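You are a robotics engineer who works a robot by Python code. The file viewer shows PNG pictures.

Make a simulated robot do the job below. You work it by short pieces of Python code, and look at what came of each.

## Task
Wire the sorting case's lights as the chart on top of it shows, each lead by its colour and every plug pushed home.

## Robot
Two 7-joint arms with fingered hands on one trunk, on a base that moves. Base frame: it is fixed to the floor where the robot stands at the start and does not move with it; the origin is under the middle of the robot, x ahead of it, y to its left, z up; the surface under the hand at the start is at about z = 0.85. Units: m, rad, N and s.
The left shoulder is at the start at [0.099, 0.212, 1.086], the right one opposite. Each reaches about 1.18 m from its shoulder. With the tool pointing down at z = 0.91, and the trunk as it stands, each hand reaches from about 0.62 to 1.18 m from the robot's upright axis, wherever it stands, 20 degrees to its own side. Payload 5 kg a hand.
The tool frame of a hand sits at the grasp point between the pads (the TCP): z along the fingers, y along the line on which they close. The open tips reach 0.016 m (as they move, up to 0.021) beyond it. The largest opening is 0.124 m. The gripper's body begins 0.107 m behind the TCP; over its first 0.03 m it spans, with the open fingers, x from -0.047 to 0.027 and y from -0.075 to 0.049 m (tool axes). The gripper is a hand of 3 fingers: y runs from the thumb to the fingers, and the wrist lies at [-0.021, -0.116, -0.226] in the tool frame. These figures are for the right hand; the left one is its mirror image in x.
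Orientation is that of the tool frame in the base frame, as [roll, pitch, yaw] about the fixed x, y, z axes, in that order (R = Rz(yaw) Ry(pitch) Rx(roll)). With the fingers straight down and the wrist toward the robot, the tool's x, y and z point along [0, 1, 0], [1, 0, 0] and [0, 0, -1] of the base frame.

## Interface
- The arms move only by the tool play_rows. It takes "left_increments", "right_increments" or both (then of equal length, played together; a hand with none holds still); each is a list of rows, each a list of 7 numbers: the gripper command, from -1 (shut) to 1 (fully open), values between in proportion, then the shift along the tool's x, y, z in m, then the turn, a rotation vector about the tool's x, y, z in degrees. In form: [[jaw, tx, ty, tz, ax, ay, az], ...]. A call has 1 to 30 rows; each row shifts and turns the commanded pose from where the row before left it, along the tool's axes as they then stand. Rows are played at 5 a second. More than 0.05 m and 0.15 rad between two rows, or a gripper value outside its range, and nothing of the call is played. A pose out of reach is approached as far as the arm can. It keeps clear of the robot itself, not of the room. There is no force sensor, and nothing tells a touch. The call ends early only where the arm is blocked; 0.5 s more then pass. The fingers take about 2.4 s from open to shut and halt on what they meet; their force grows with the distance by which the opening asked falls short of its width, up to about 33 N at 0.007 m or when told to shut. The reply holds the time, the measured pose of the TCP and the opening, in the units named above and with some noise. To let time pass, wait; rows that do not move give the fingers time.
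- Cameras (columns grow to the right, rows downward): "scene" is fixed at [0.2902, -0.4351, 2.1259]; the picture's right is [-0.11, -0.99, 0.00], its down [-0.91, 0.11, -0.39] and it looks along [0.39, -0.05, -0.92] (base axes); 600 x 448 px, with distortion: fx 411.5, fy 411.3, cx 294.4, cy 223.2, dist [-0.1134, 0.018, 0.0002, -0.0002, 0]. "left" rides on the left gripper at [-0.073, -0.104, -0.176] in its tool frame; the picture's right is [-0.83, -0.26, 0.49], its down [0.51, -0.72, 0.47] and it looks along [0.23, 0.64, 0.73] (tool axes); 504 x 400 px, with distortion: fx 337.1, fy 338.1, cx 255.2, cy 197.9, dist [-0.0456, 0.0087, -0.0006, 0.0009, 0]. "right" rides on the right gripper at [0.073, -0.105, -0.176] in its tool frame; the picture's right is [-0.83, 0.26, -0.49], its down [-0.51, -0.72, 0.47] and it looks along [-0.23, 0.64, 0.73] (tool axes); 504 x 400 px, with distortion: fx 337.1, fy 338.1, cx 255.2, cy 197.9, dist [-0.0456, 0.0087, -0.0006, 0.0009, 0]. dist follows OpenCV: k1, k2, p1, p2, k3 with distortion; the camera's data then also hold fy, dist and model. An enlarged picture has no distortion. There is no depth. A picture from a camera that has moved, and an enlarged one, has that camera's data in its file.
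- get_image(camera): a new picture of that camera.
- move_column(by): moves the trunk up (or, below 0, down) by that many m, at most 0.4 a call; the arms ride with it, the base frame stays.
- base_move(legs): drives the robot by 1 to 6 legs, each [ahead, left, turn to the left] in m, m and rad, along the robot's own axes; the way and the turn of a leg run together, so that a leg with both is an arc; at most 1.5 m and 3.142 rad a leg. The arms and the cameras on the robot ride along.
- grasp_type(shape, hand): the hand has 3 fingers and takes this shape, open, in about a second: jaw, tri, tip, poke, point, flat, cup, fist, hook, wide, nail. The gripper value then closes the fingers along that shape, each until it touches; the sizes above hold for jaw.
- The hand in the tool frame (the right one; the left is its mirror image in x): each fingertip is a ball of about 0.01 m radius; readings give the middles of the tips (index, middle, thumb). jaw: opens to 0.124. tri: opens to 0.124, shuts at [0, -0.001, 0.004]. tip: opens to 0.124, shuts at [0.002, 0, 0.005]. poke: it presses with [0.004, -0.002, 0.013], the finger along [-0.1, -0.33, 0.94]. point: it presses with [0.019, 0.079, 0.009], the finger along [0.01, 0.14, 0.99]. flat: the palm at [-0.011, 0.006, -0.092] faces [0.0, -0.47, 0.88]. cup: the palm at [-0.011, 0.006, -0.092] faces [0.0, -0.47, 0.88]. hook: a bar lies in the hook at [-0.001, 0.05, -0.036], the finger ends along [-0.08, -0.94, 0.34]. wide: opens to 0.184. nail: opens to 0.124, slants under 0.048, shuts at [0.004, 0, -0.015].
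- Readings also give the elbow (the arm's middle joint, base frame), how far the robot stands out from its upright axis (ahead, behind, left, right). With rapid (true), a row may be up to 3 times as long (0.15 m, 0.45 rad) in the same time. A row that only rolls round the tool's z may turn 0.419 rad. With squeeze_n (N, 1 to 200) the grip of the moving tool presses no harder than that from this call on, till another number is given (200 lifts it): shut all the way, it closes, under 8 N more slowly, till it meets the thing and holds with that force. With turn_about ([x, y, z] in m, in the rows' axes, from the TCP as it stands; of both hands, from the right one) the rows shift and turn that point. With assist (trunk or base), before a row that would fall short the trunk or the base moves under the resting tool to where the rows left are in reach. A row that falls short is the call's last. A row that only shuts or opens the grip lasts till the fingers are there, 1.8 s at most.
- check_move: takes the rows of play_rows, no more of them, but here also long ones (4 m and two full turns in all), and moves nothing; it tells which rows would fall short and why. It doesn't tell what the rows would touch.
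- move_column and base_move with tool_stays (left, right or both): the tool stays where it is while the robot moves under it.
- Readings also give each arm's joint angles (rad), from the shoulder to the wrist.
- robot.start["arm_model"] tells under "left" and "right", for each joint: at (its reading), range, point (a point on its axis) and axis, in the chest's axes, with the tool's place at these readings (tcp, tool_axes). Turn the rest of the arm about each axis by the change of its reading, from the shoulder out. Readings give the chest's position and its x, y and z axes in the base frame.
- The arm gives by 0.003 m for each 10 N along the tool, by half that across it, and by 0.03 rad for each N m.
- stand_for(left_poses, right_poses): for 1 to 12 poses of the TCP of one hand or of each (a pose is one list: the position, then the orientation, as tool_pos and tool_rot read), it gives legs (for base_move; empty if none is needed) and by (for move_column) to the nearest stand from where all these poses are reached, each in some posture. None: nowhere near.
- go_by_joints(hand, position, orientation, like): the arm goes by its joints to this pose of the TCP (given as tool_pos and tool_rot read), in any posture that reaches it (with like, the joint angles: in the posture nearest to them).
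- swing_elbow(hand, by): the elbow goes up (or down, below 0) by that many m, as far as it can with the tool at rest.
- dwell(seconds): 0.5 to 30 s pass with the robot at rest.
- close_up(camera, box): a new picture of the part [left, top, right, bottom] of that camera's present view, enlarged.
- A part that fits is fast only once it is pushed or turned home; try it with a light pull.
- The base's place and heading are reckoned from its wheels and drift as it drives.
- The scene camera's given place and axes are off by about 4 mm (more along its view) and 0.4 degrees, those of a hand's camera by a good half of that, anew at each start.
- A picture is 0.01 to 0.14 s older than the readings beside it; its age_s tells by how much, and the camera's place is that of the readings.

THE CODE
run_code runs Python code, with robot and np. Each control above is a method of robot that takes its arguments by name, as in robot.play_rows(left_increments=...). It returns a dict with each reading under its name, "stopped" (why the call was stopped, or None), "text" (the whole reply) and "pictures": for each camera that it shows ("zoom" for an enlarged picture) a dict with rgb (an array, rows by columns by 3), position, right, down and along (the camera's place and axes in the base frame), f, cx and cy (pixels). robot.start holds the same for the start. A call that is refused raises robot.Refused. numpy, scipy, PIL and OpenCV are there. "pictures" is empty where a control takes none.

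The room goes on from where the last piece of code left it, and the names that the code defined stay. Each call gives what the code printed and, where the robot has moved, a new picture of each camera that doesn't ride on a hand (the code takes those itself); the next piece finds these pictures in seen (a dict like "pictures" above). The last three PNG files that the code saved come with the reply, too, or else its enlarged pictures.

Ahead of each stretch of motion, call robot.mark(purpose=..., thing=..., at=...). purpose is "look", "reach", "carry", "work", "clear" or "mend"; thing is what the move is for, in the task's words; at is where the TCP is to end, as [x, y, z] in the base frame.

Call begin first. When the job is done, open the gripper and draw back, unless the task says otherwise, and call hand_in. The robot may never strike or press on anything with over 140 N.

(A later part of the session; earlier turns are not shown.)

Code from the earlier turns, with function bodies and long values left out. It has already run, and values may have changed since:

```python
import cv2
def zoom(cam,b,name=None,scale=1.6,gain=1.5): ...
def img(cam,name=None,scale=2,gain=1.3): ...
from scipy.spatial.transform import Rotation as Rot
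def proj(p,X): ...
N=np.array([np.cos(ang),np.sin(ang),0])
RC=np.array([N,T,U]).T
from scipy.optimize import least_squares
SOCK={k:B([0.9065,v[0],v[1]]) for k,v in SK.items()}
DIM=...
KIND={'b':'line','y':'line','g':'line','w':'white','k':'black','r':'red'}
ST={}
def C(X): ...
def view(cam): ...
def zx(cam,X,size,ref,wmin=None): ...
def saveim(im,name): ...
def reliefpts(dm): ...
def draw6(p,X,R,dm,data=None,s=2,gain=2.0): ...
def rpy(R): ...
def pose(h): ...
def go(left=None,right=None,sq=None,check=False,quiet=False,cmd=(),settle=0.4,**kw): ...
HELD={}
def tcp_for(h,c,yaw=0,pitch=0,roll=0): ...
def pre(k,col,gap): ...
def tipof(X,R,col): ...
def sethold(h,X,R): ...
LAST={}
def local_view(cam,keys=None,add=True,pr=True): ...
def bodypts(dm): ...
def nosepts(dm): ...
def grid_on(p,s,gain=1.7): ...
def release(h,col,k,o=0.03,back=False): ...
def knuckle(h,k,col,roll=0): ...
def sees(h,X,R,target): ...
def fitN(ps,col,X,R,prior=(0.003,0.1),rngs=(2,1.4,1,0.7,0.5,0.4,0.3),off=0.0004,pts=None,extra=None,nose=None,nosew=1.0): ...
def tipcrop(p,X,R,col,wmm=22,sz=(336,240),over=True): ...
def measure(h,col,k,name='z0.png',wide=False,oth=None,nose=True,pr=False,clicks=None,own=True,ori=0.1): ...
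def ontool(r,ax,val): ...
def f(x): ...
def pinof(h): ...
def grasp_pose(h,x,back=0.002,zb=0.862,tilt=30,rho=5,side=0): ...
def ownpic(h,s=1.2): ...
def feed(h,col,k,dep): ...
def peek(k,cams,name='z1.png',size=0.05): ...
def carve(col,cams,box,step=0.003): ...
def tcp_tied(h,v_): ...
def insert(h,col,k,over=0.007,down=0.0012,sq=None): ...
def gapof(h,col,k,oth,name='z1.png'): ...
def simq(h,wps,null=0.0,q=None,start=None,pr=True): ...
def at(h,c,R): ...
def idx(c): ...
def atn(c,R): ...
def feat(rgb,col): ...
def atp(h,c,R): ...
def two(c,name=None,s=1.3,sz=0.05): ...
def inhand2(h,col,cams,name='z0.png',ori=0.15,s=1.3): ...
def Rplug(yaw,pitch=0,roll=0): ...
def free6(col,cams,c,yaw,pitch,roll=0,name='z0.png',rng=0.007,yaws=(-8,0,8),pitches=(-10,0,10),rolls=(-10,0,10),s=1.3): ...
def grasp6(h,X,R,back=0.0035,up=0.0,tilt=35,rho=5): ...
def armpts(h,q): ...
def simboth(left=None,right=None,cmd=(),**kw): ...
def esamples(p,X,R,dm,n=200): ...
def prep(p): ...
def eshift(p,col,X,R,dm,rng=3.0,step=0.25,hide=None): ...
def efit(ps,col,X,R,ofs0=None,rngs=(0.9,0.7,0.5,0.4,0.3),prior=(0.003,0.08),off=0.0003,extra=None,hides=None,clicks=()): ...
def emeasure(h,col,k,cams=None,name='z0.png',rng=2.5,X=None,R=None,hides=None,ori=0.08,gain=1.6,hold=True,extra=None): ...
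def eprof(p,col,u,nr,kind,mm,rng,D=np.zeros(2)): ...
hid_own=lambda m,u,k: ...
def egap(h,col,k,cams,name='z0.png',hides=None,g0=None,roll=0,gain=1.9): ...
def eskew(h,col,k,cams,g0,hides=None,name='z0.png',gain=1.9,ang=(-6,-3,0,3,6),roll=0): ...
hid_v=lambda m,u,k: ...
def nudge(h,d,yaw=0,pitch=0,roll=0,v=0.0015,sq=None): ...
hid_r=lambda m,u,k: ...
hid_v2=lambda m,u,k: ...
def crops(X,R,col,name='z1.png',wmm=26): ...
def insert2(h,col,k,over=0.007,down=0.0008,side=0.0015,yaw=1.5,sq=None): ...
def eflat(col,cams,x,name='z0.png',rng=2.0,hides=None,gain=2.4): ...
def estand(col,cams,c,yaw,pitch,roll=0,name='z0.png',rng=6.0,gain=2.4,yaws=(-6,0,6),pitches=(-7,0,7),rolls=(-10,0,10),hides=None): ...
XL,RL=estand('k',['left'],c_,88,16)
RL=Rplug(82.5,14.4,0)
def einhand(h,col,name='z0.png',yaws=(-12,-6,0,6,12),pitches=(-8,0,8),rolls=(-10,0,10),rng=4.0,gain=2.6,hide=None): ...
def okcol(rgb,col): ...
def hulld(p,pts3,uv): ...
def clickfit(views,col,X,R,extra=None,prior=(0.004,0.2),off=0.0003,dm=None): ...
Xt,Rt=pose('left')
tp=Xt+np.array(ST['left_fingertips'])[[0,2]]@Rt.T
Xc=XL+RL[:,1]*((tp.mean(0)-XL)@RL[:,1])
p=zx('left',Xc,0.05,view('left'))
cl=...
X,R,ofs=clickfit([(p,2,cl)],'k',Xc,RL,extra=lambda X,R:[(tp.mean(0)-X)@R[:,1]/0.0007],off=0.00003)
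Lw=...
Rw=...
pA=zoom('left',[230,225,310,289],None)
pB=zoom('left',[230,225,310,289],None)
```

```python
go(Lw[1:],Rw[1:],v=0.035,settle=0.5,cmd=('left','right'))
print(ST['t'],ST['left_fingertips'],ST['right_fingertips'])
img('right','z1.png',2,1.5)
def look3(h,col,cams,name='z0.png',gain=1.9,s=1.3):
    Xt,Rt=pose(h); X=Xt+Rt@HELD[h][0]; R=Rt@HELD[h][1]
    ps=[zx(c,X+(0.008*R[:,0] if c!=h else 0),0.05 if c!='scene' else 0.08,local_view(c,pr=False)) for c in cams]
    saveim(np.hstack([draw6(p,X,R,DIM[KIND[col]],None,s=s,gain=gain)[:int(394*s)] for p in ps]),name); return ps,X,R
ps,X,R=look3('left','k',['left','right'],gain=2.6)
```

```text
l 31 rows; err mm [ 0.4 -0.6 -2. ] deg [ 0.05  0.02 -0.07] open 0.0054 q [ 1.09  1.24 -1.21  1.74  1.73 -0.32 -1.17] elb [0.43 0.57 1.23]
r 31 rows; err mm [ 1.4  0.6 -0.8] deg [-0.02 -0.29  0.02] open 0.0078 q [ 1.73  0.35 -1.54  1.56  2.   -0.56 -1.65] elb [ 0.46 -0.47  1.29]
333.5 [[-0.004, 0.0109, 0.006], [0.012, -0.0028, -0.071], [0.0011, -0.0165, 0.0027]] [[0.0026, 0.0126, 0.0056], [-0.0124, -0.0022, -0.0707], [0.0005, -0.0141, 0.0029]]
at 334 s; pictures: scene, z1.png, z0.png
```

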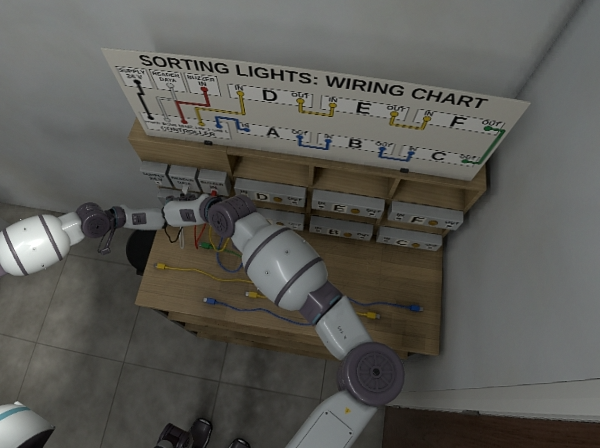

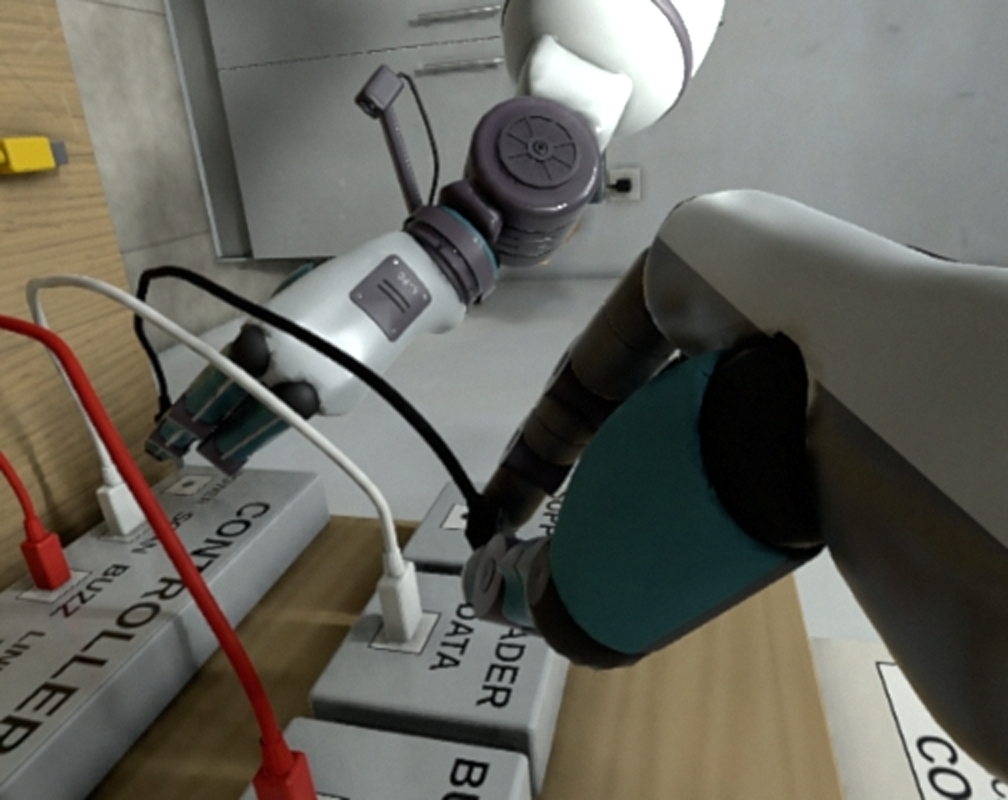

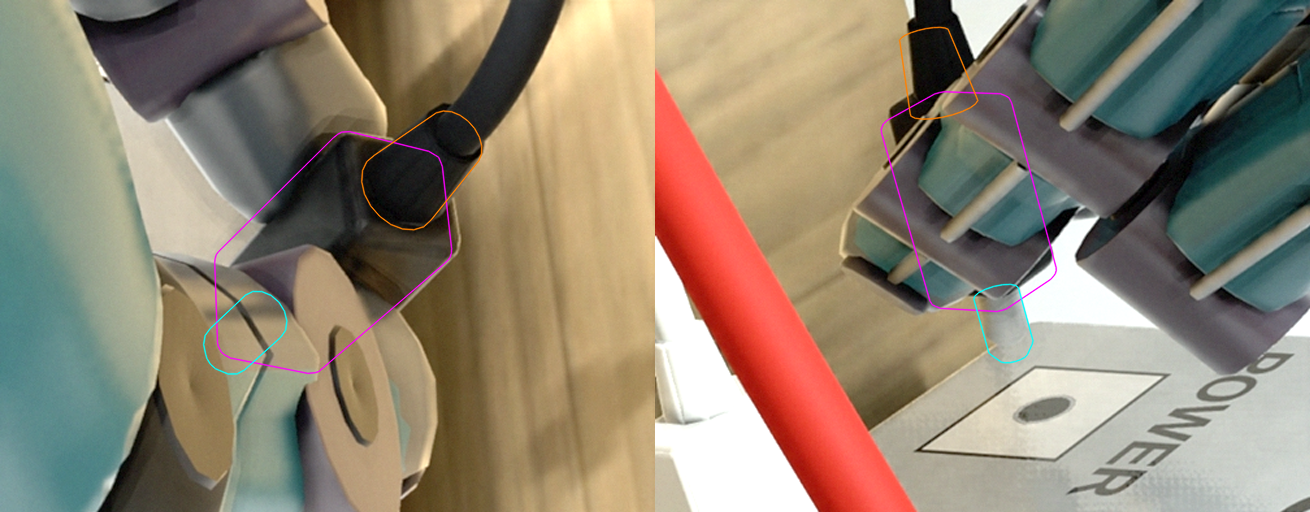

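```python
saveim(grid_on(ps[0],2,3.0),'z0.png'); saveim(grid_on(ps[1],2,1.7),'z1.png')
```

```text
at 334 s; pictures: z0.png, z1.png
```

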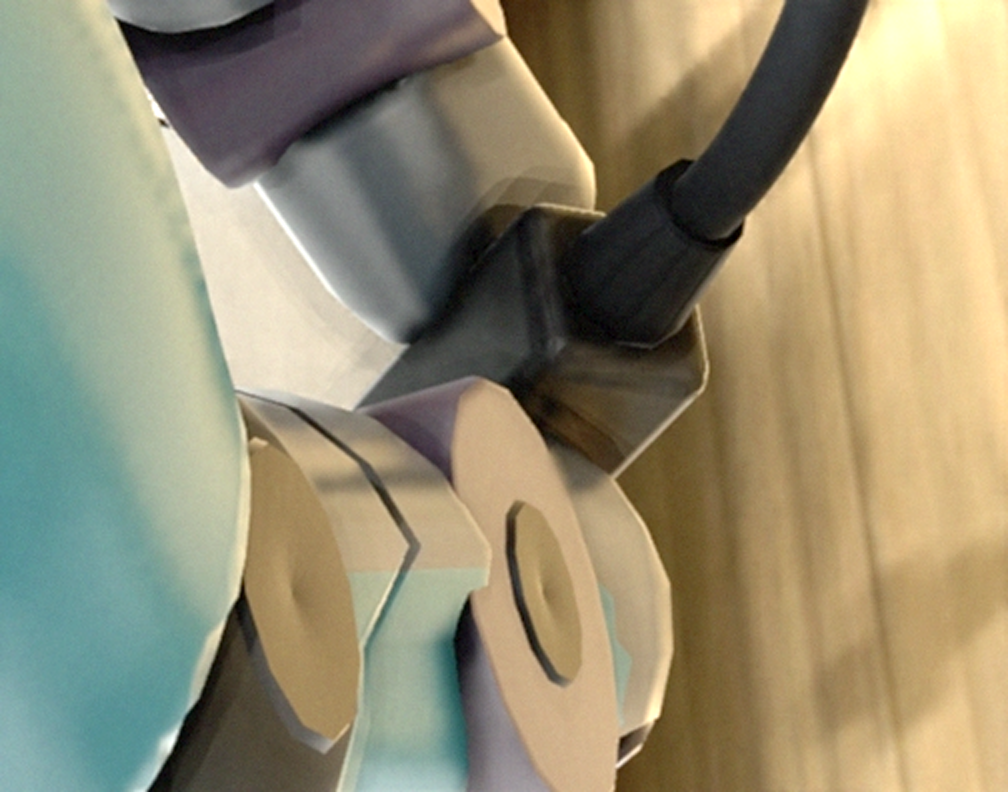

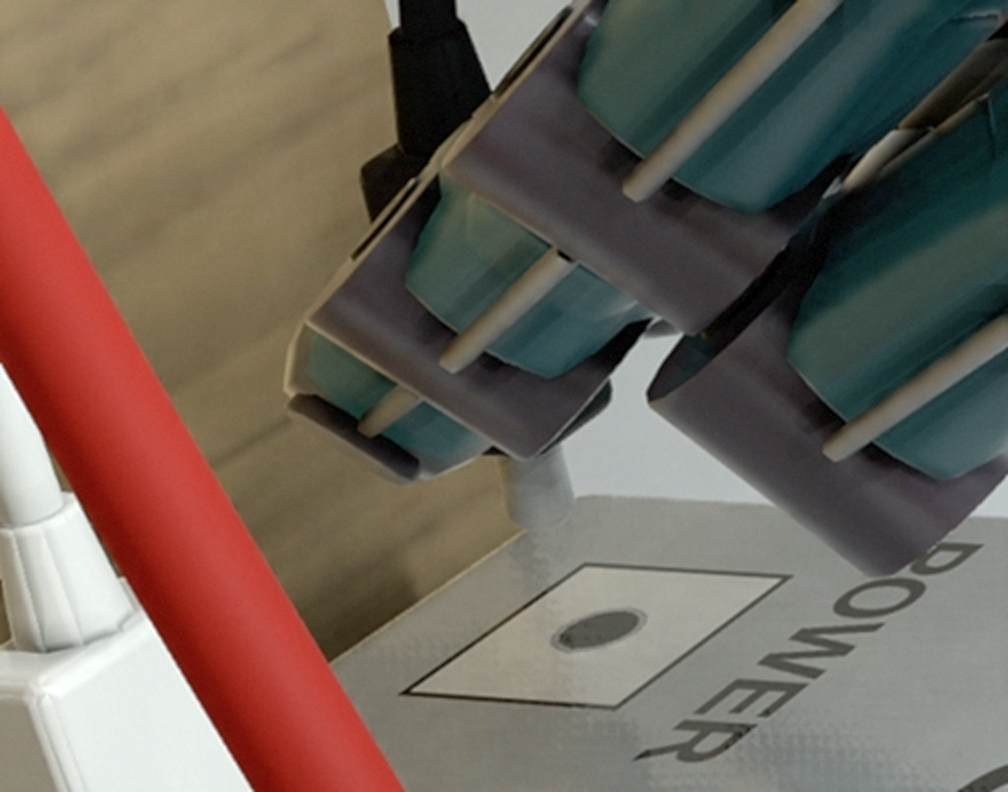

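```python
Xt,Rt=pose('left'); tp=Xt+np.array(ST['left_fingertips'])[[0,2]]@Rt.T
c0=dict(b=[(360,403),(405,347),(524,212),(545,205),(600,212),(699,310),(708,370),(695,397),(616,476)],r=[(612,211),(662,173),(685,159),(745,228),(725,262),(699,300)])
c1=dict(b=[(361,170),(369,215),(392,147),(612,395),(590,420),(560,442),(490,454)],r=[(389,40),(393,90),(398,140),(465,28),(488,85)],n=[(498,462),(507,505),(524,530),(563,450),(574,497),(552,531)])
X,R,ofs=clickfit([(ps[0],2,c0),(ps[1],2,c1)],'k',X,R,extra=lambda X,R:[(tp.mean(0)-X)@R[:,1]/0.002],off=0.0003)
def rep(h,col,k,X,R,ps,ofs,name='z0.png',gain=2.4):
    Xt,Rt=pose(h); tp=Xt+np.array(ST[h+'_fingertips'])[[0,2]]@Rt.T; dm=DIM[KIND[col]]
    print(h[0],k,rpy(R),'tip-sock',((tipof(X,R,col)-SOCK[k])@RC*1e3).round(1),'gap',round(((SOCK[k]-X)@N-dm['L']/2)*1e3,2),'tips',((tp-X)@R*1e3).round(1).tolist(),[np.round(np.linalg.norm(o)*1e3,1) for o in ofs])
    s=1.7 if len(ps)<3 else 1.3; ims=[draw6(p,X+f,R,dm,None,s=s*396/p['rgb'].shape[0],gain=gain)[:int(s*394)] for p,f in zip(ps,ofs)]
    saveim(np.hstack([im[:,int(im.shape[1]*.12):int(im.shape[1]*.88)] for im in ims]),name); sethold(h,X,R); LAST.update(ps=ps,X=X,R=R,ofs=ofs)
rep('left','k','POW',X,R,ps,ofs)
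```

```text
res [-1.6, -0.7, -1.5, -0.4, 0.4, -0.5, -1.1, -1.9, -2.1, 0.4, -0.4, 1.2, 0.7, 0.9, 0.8, -0.6, -2.3, 0.1, -1.7, 0.4, 0.2, -0.1, 0.5, 0.7, 1.0, 0.1, 0.6, -1.7, -0.8, 0.6, -0.8, -1.0, 0.4, -0.4] sd [0.28 0.25 0.27 1.43 0.18 0.19]
l POW [-2.6  3.3  1.1] tip-sock [-10.2   0.9  -3.6] gap 19.63 tips [[-0.6, -14.0, 3.6], [-0.6, 14.0, 5.0]] [np.float64(0.2), np.float64(0.2)]
at 334 s; pictures: z0.png
```

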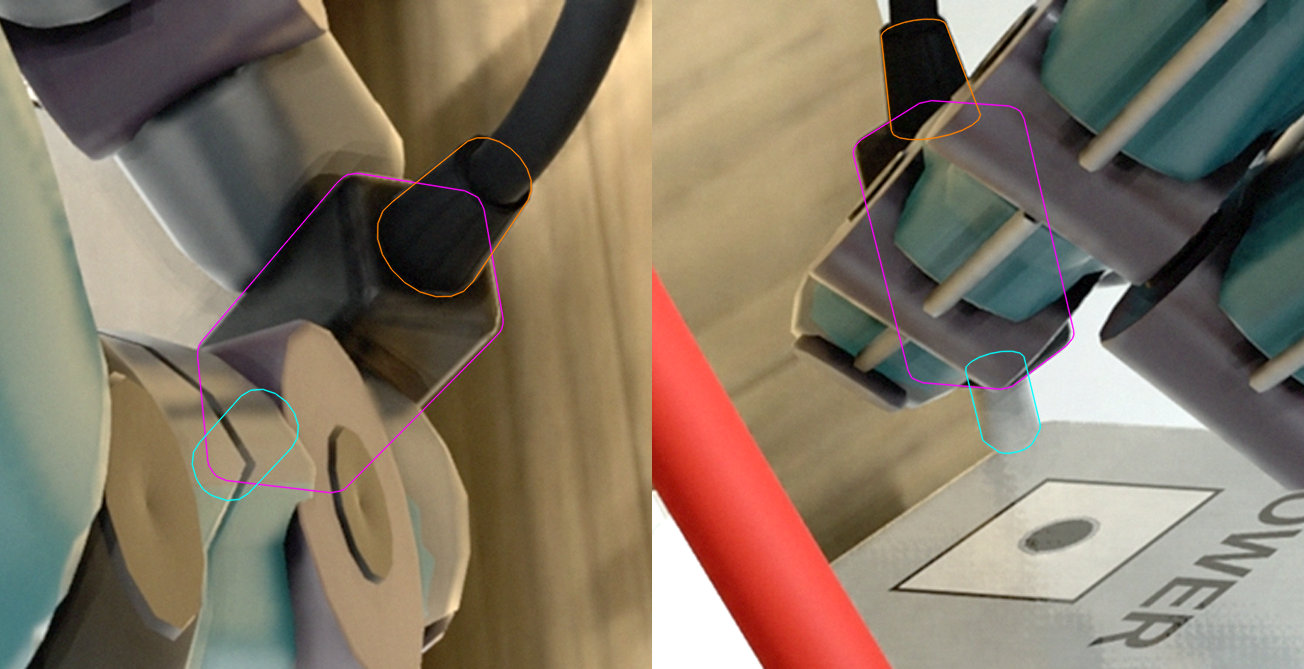

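```python
DIM['black'].update(r=0.002); knuckle('left','POW','k',roll=-2.6)
robot.mark(purpose='work',thing='black plug into POWER',at=tcp_for('left',pre('POW','k',-0.0095),roll=-2.6)[0].tolist())
go(left=[tcp_for('left',pre('POW','k',0.0018),roll=-2.6)],v=0.004,w=0.03)
ps,X,R=look3('left','k',['left','right'],name='z2.png',gain=2.4); saveim(grid_on(ps[0],2,3.0),'z0.png'); saveim(grid_on(ps[1],2,1.7),'z1.png')
```

```text
knuckle clearance mm [13.  4.  5. 11.] at t,z [0.129 0.974] tool z [ 0.58 -0.11 -0.81] y [ 0.08 -0.98  0.19]
l 3 rows; err mm [ 0.1  1.2 -0.5] deg [0.45 0.23 0.21] open 0.0054 q [ 1.08  1.24 -1.2   1.73  1.74 -0.29 -1.23] elb [0.43 0.57 1.22]
at 335 s; pictures: scene, z2.png, z0.png, z1.png
```

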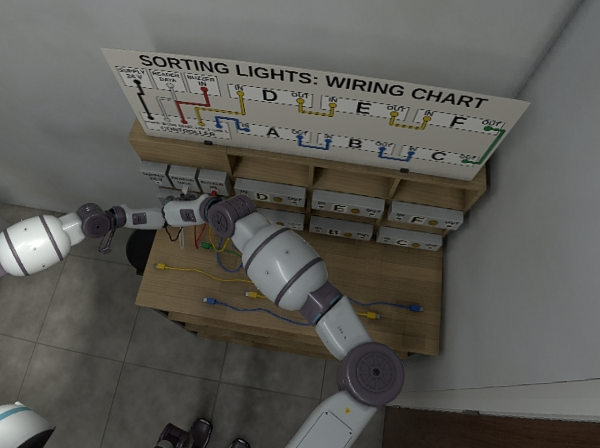

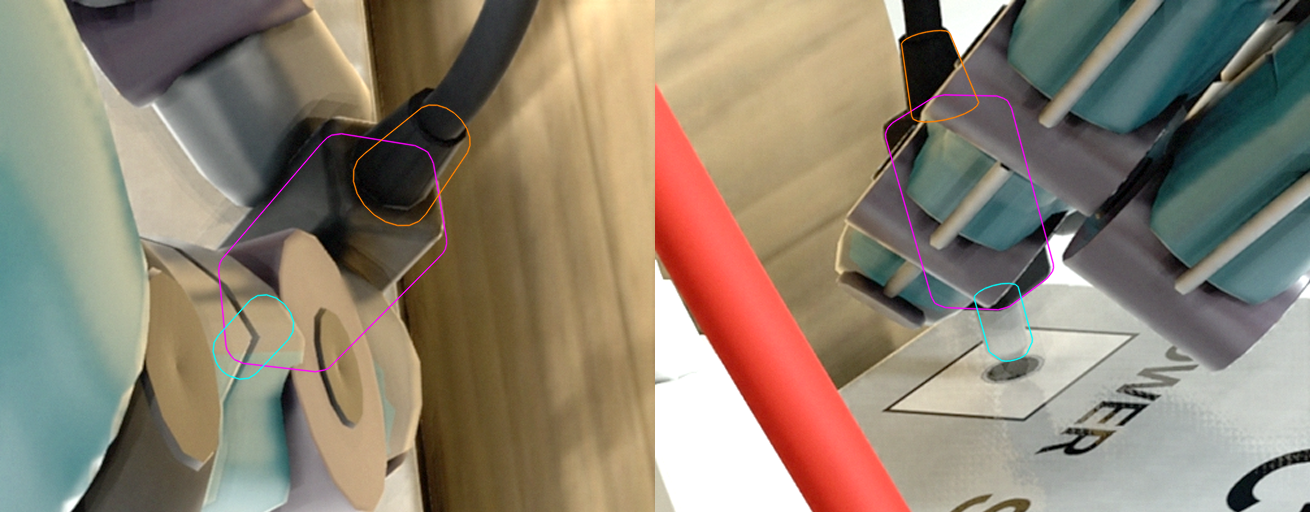

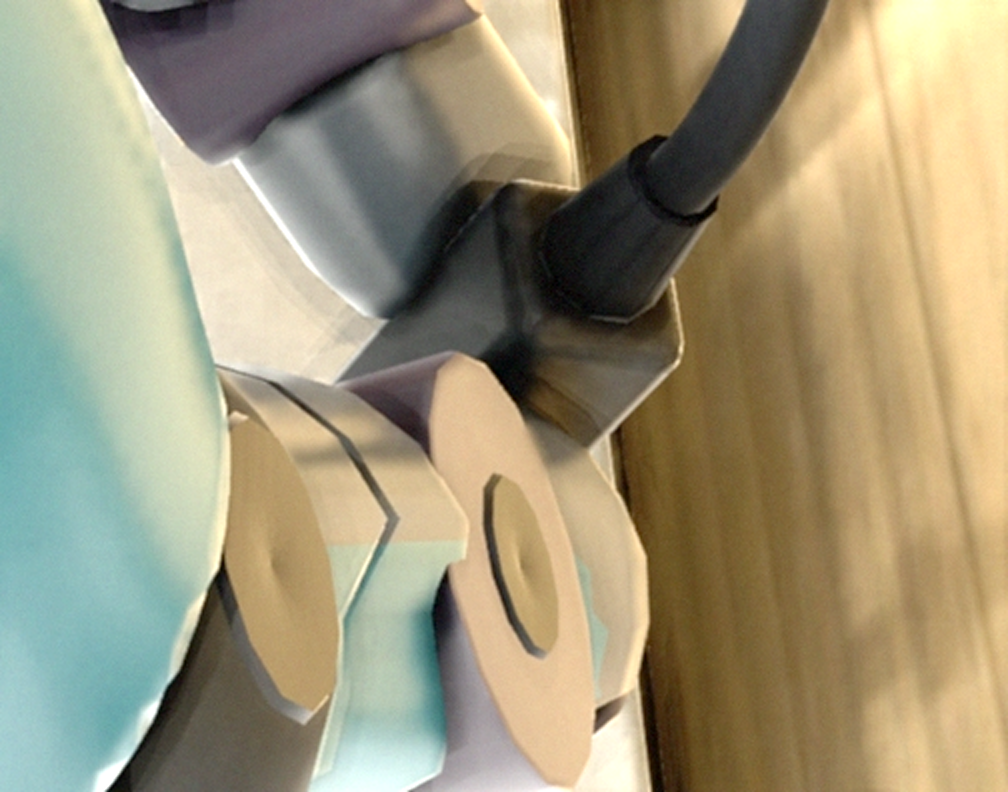

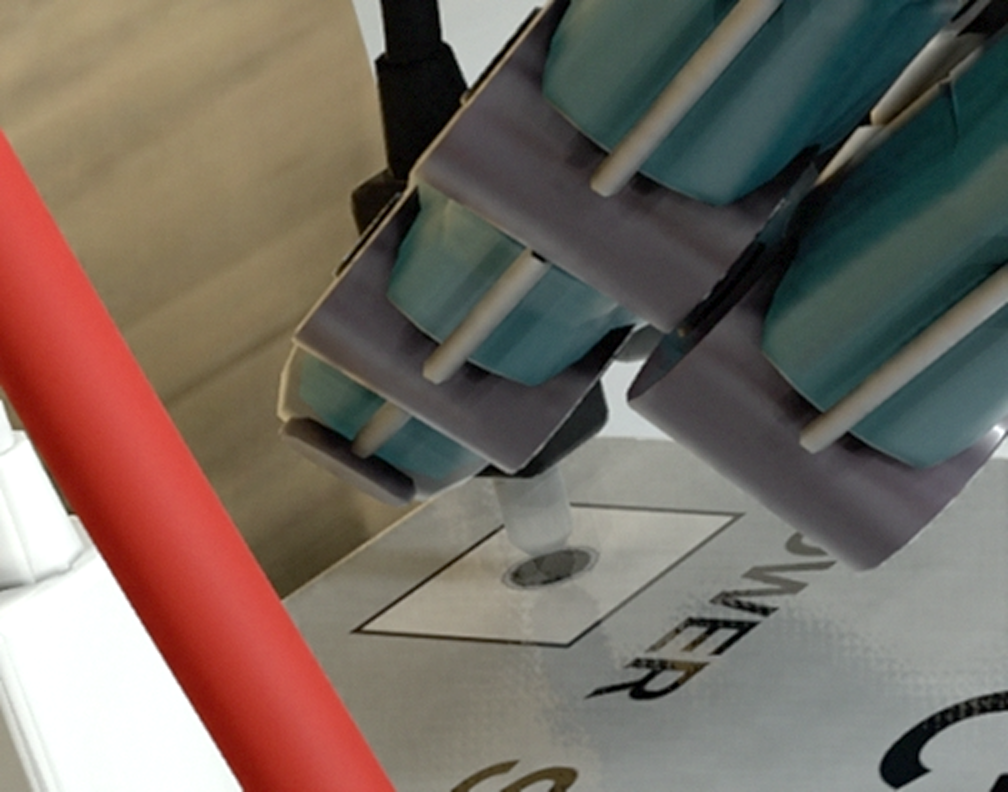

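```python
Xt,Rt=pose('left'); tp=Xt+np.array(ST['left_fingertips'])[[0,2]]@Rt.T
c0=dict(b=[(338,378),(385,320),(500,187),(520,180),(575,188),(674,284),(683,345),(670,372),(592,447)],r=[(586,187),(636,149),(660,135),(719,203),(699,237),(673,275)])
c1=dict(b=[(351,194),(358,230),(382,170),(602,385),(608,412),(575,450),(540,474),(482,476)],r=[(376,62),(381,115),(387,163),(448,44),(466,90)],n=[(495,482),(505,528),(518,551),(566,475),(573,520),(543,558)])
X,R,ofs=clickfit([(ps[0],2,c0),(ps[1],2,c1)],'k',X,R,extra=lambda X,R:[(tp.mean(0)-X)@R[:,1]/0.002],off=0.0003)
rep('left','k','POW',X,R,ps,ofs)
```

```text
res [-0.9, -0.8, -0.0, -0.6, -0.1, -0.2, 0.1, 0.0, -0.6, 0.6, 0.2, 0.4, -0.4, 0.1, 0.2, 1.2, -1.3, 1.8, -0.4, -0.6, 1.6, 1.3, 0.4, 0.2, 0.4, 0.8, 1.7, -0.1, -1.5, 0.0, 0.9, 1.6, -1.3, 0.9, -0.2] sd [0.28 0.25 0.27 1.6  0.19 0.2 ]
l POW [-0.4 -0.1 -0.3] tip-sock [-2.6 -0.3  0.3] gap 12.09 tips [[0.3, -12.5, 3.3], [0.1, 15.6, 3.9]] [np.float64(0.2), np.float64(0.2)]
at 335 s; pictures: z0.png
```

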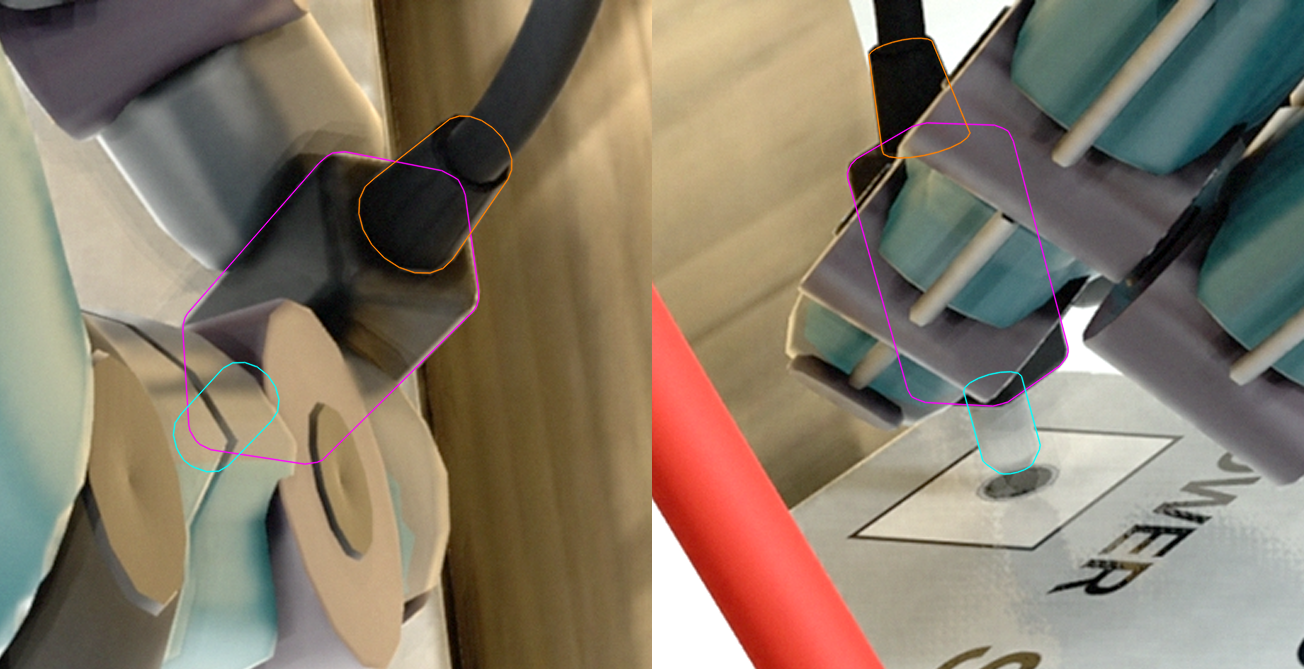

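```python
insert2('left','k','POW',over=0.0065,down=0.001,side=0.0015,yaw=1.5,sq=20); print(ST['left_fingertips'])
def homeview(col,k,cams,name='z0.png',gain=2.2,s=1.7,roll=0):
    dm=DIM[KIND[col]]; home=SOCK[k]-N*dm['L']/2; ps=[zx(c,home+0.003*N,0.05 if c!='scene' else 0.08,local_view(c,pr=False)) for c in cams]
    ims=[draw6(p,home,Rplug(0,0,roll),dm,None,s=s*396/p['rgb'].shape[0],gain=gain)[:int(s*394)] for p in ps]
    saveim(np.hstack([im[:,int(im.shape[1]*.12):int(im.shape[1]*.88)] for im in ims]),name); return ps
ps=homeview('k','POW',['left','right']); saveim(grid_on(ps[1],2,1.9),'z1.png')
```

```text
l 7 rows; err mm [-6.2 -1.2  0.7] deg [-0.25  0.1  -0.23] open 0.006 q [ 1.05  1.21 -1.13  1.67  1.87 -0.35 -1.4 ] elb [0.44 0.56 1.21]
[[-0.0073, 0.0102, 0.0053], [0.012, -0.0028, -0.071], [0.0003, -0.0152, 0.0046]]
at 337 s; pictures: scene, z0.png, z1.png
```

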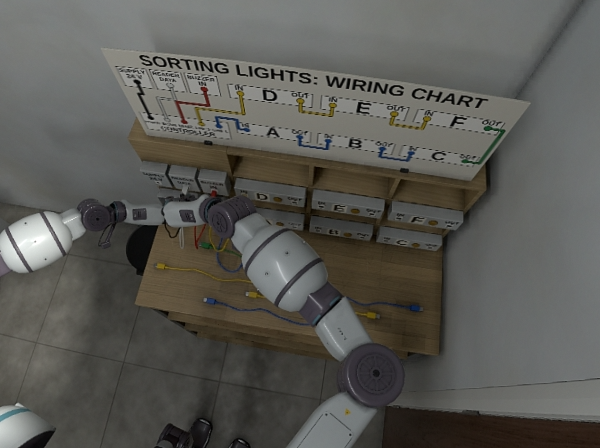

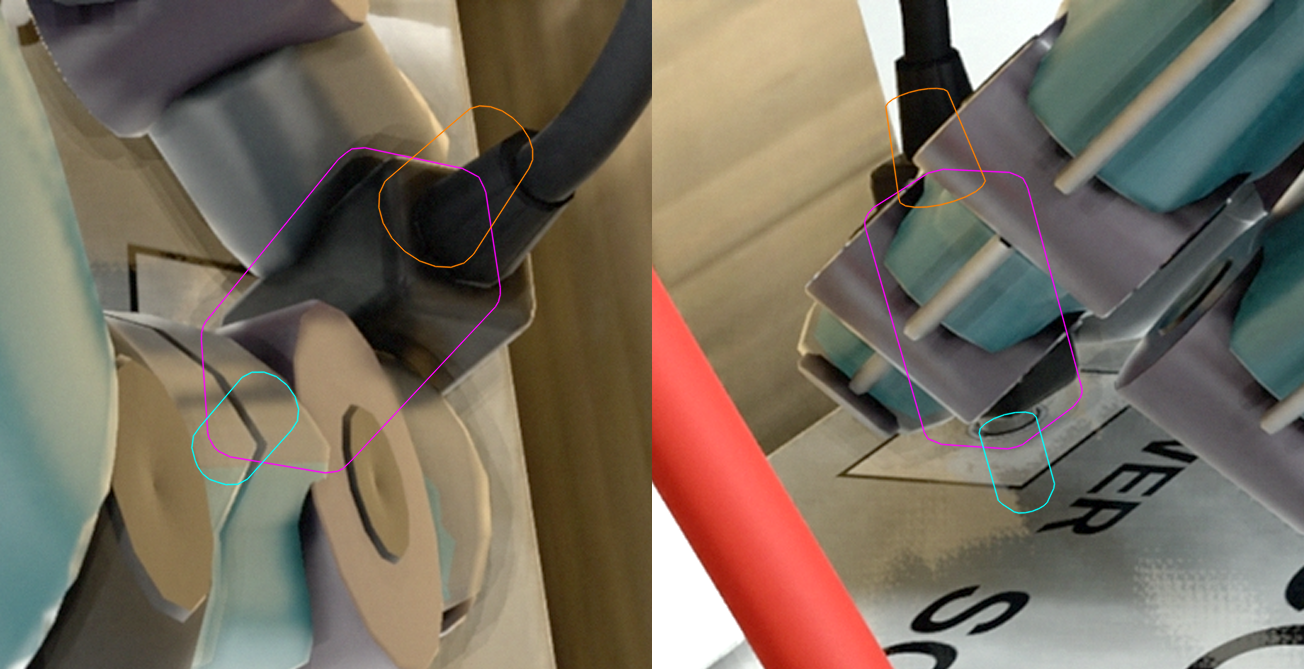

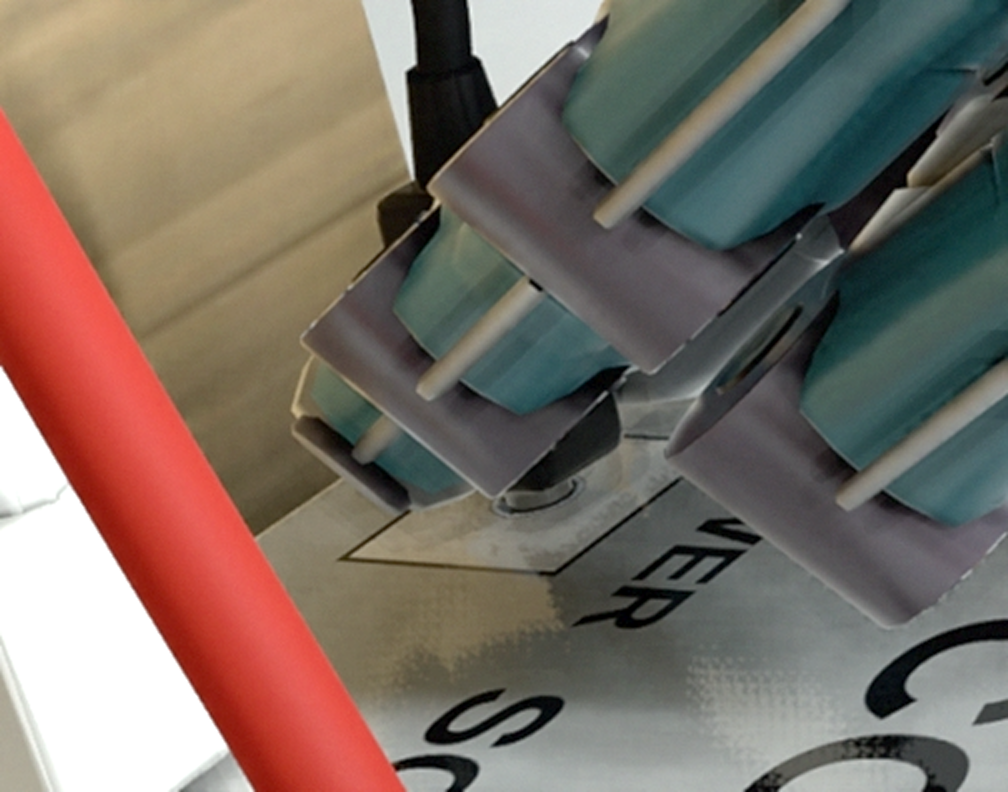

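```python
saveim(grid_on(ps[0],2,3.0),'z0.png')
f_=2/1.7; ox=int(857*.12)
def from17(L): return [((u+ox)*f_,v*f_) for u,v in L]
c0=dict(b=from17([(224,320),(258,283),(393,156),(455,169),(529,258),(537,305),(527,328),(446,392)]),r=from17([(462,168),(510,137),(533,128),(572,198),(540,243)]))
c1=dict(b=[(377,205),(383,245),(410,182),(618,405),(620,440),(590,463),(545,487)],r=[(407,72),(410,125),(414,178),(480,62),(496,110)])
dm=DIM['black']; X0=SOCK['POW']-N*(dm['L']/2+0.003)
exs=lambda k:(lambda X,R:((X+R[:,0]*((SOCK[k]+0.002*N-X)@N/(R[:,0]@N))-SOCK[k])@RC)[1:]/0.0003)
X,R,ofs=clickfit([(ps[0],2,c0),(ps[1],2,c1)],'k',X0,RC,extra=exs('POW'),off=0.0003); H_=HELD['left']
rep('left','k','POW',X,R,ps,ofs,name='z1.png'); HELD['left']=H_; print('centre',((X-SOCK['POW'])@RC*1e3).round(1))
Xt,Rt=pose('left'); print('middle tip',C(Xt+Rt@np.array(ST['left_fingertips'][1])))
```

```text
res [0.5, -1.1, 0.4, -0.6, -0.8, 0.7, 0.0, -0.8, -0.1, 0.1, 0.8, -0.7, 1.6, 0.9, -0.7, 1.5, -0.3, 0.6, 1.3, 0.9, 0.2, -0.1, 0.7, 0.9, -0.1, -0.0, 0.4] sd [0.27 0.2  0.2  1.45 0.24 0.26]
l POW [ 0.1 -1.9 -4.9] tip-sock [ 6.4 -0.3  0.2] gap 3.02 tips [[1.3, -13.4, 2.3], [3.5, 13.1, 2.1]] [np.float64(0.2), np.float64(0.2)]
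centre [-16.6   1.7  -0.6]
middle tip [0.8617 0.176  0.9679]
at 337 s; pictures: z0.png, z1.png
```

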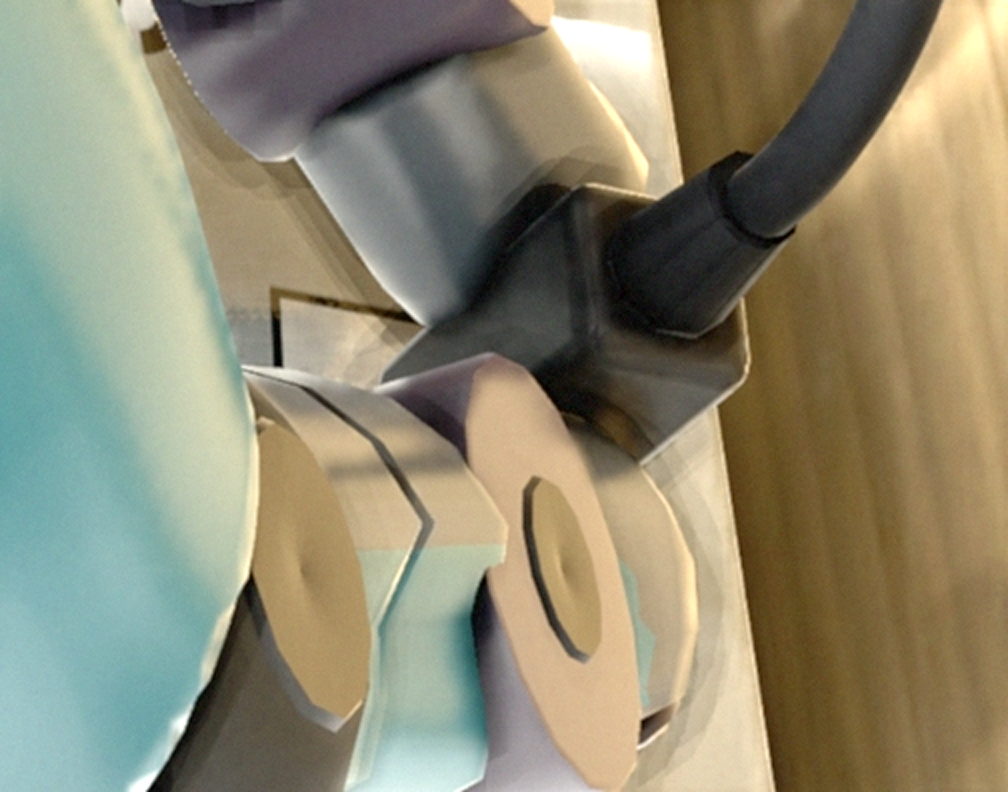

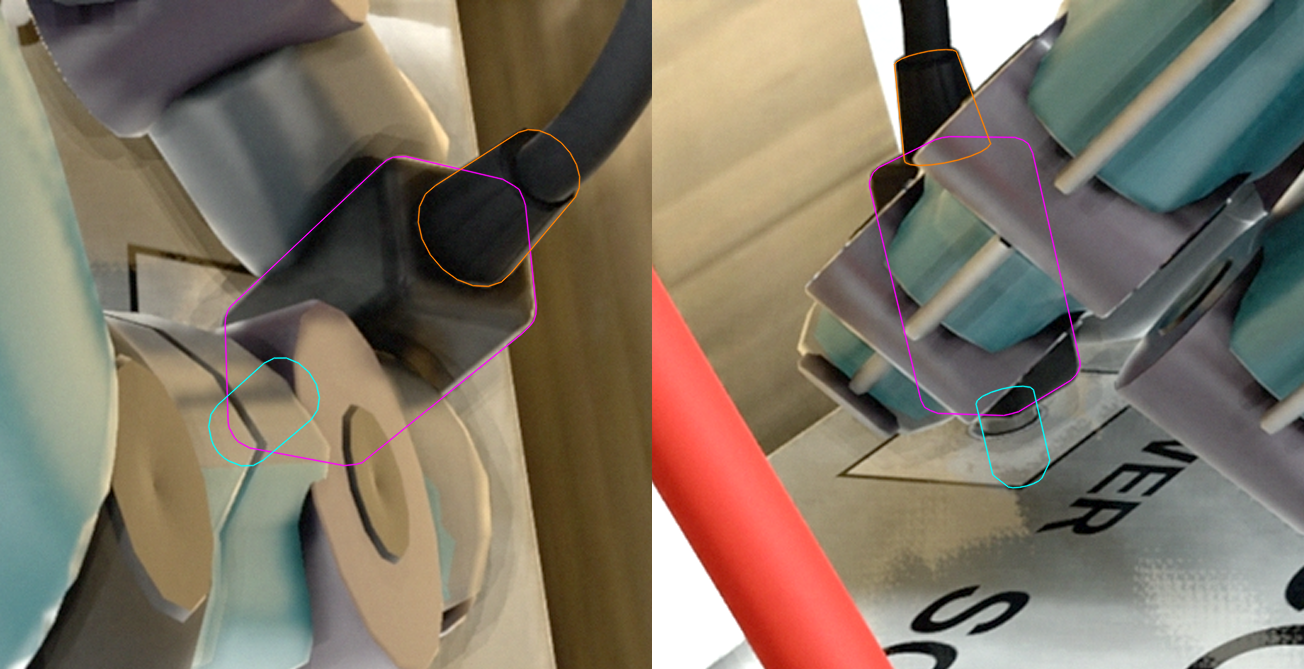

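```python
nudge('left',[0.002,-0.0022,0.001],yaw=3,pitch=-2,sq=22); print(ST['left_fingertips'])
ps=homeview('k','POW',['left','right']); saveim(grid_on(ps[1],2,1.9),'z1.png')
```

```text
l 3 rows; err mm [-6.3  0.7  2.3] deg [-0.19  0.3   0.14] open 0.0059 q [ 1.12  1.22 -1.25  1.7   1.68 -0.25 -1.18] elb [0.44 0.56 1.22]
[[-0.0076, 0.0105, 0.0041], [0.012, -0.0028, -0.071], [-0.0004, -0.0144, 0.0037]]
at 338 s; pictures: scene, z0.png, z1.png
```

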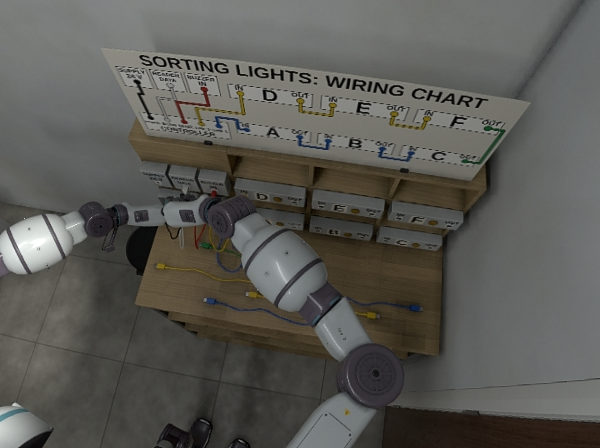

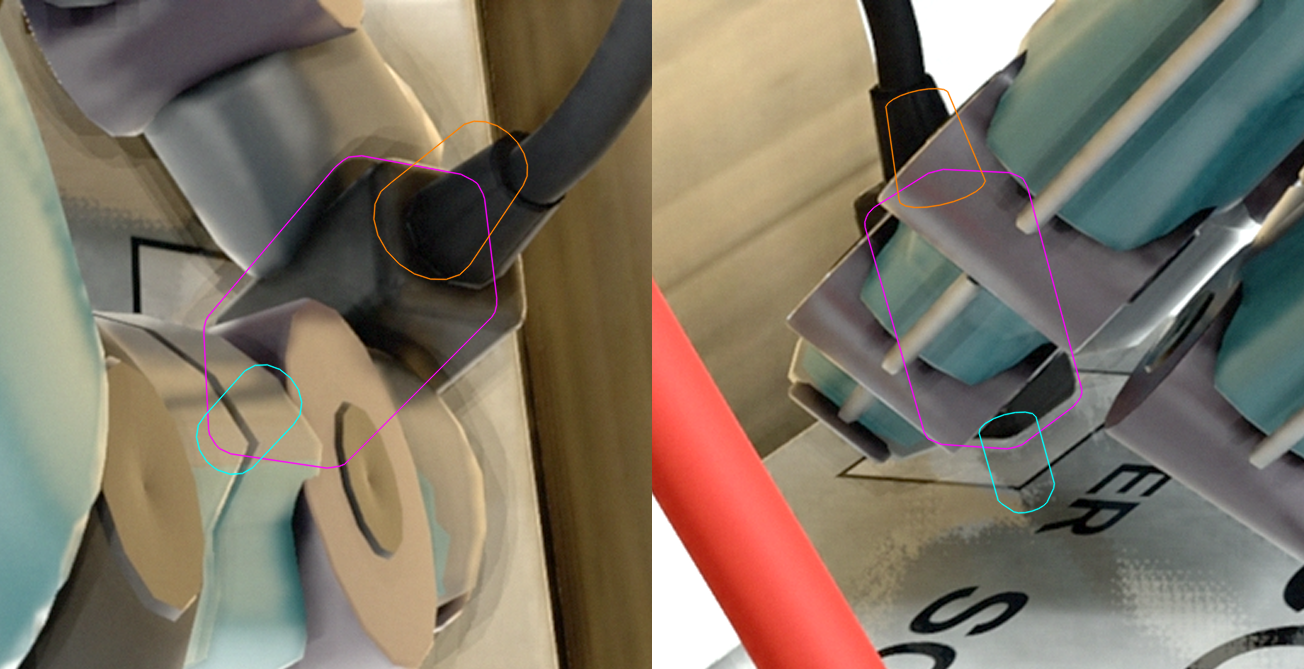

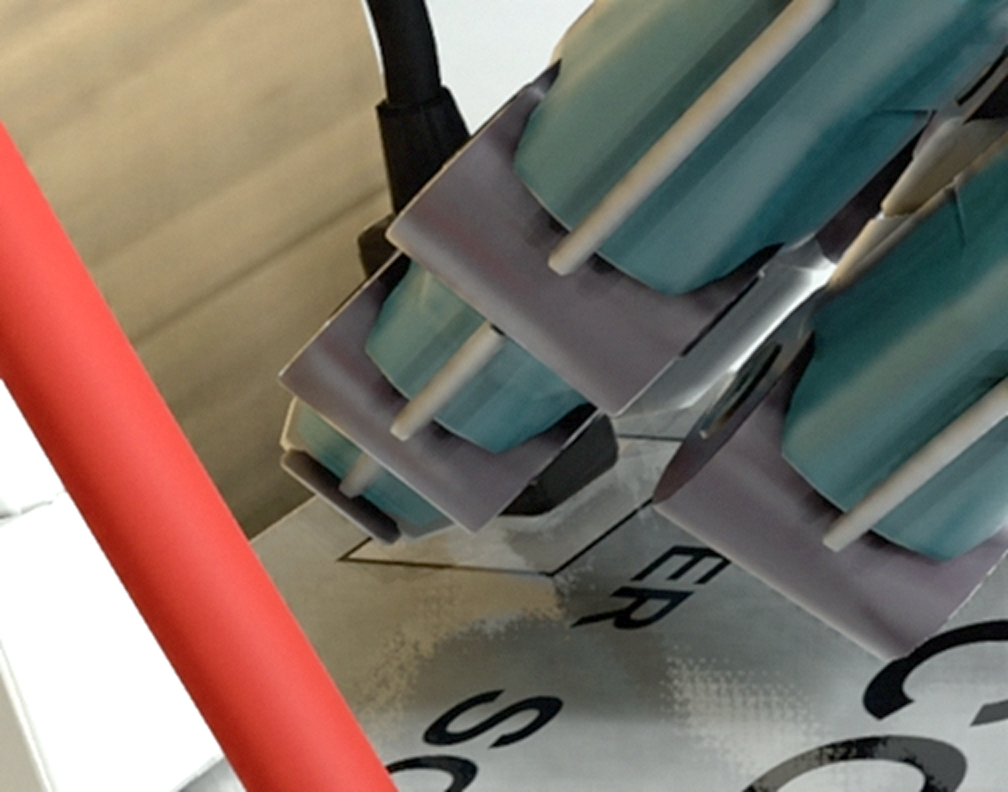

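```python
c0=dict(b=from17([(218,320),(255,280),(382,160),(452,172),(519,262),(526,310),(517,331),(440,390)]),r=from17([(458,170),(500,140),(522,131),(562,201),(530,246)]))
c1=dict(b=[(358,240),(363,275),(388,213),(612,420),(618,455),(590,484),(548,513),(510,516)],r=[(377,105),(384,155),(391,208),(452,92),(467,135)])
X,R,ofs=clickfit([(ps[0],2,c0),(ps[1],2,c1)],'k',X0+0.002*N,RC,extra=exs('POW'),off=0.0003)
rep('left','k','POW',X,R,ps,ofs,name='z1.png'); HELD['left']=H_; print('centre',((X-SOCK['POW'])@RC*1e3).round(1))
```

```text
res [0.4, -1.1, 0.1, 0.0, -1.1, 0.6, 0.3, -0.9, -0.9, 0.5, 0.8, -0.9, 1.5, 0.3, -0.2, 2.8, 0.0, -0.2, 1.7, 2.3, 1.1, 1.4, -0.3, 1.1, 2.1, -0.4, -0.0, 0.1] sd [0.28 0.19 0.2  1.59 0.24 0.26]
l POW [ 2.4 -3.7 -1.6] tip-sock [ 8.4 -0.3  0.4] gap 1.07 tips [[0.6, -12.5, 6.5], [2.7, 13.3, 5.0]] [np.float64(0.2), np.float64(0.1)]
centre [-14.7   0.3  -1.1]
at 338 s; pictures: z1.png
```

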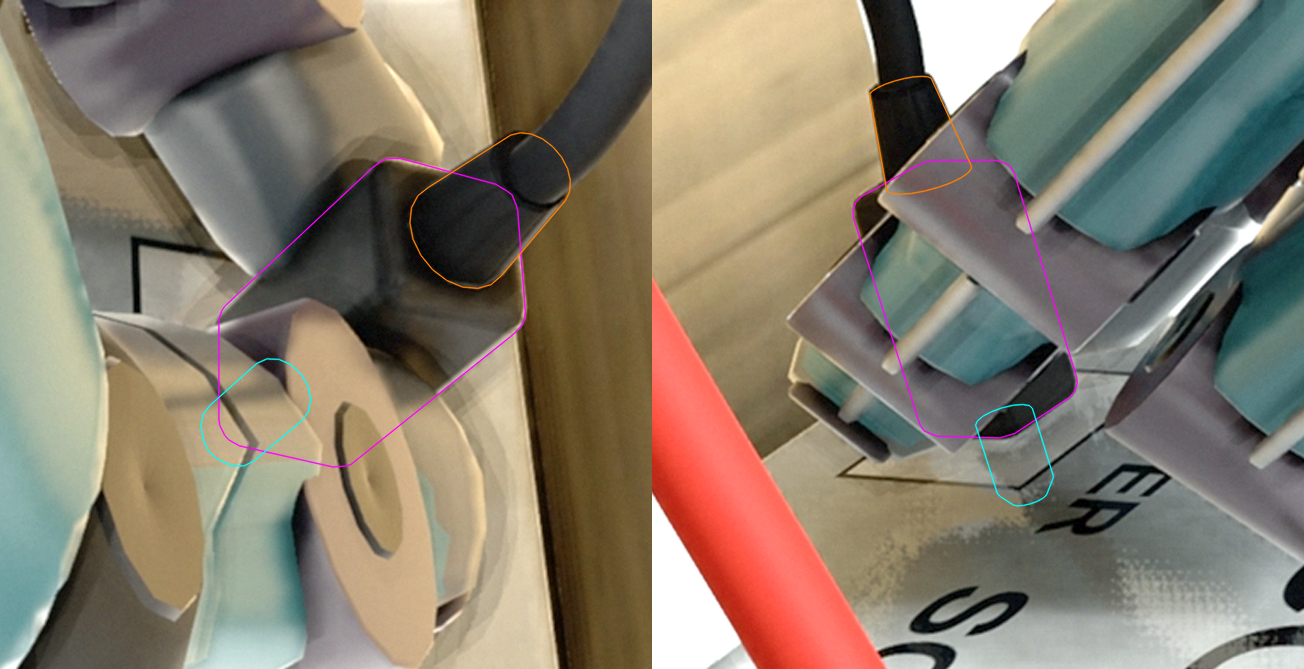

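```python
nudge('left',[0.002,-0.0003,0.002],pitch=1); print(ST['left_fingertips'])
ps=homeview('k','POW',['left','right']); saveim(grid_on(ps[1],2,1.9),'z1.png')
```

```text
l 2 rows; err mm [-7.9 -0.6 -0.4] deg [-0.17  0.39  0.18] open 0.0061 q [ 1.12  1.22 -1.24  1.7   1.69 -0.27 -1.18] elb [0.44 0.57 1.22]
[[-0.0076, 0.0105, 0.0041], [0.012, -0.0028, -0.071], [-0.0013, -0.0156, 0.0049]]
at 339 s; pictures: scene, z0.png, z1.png
```

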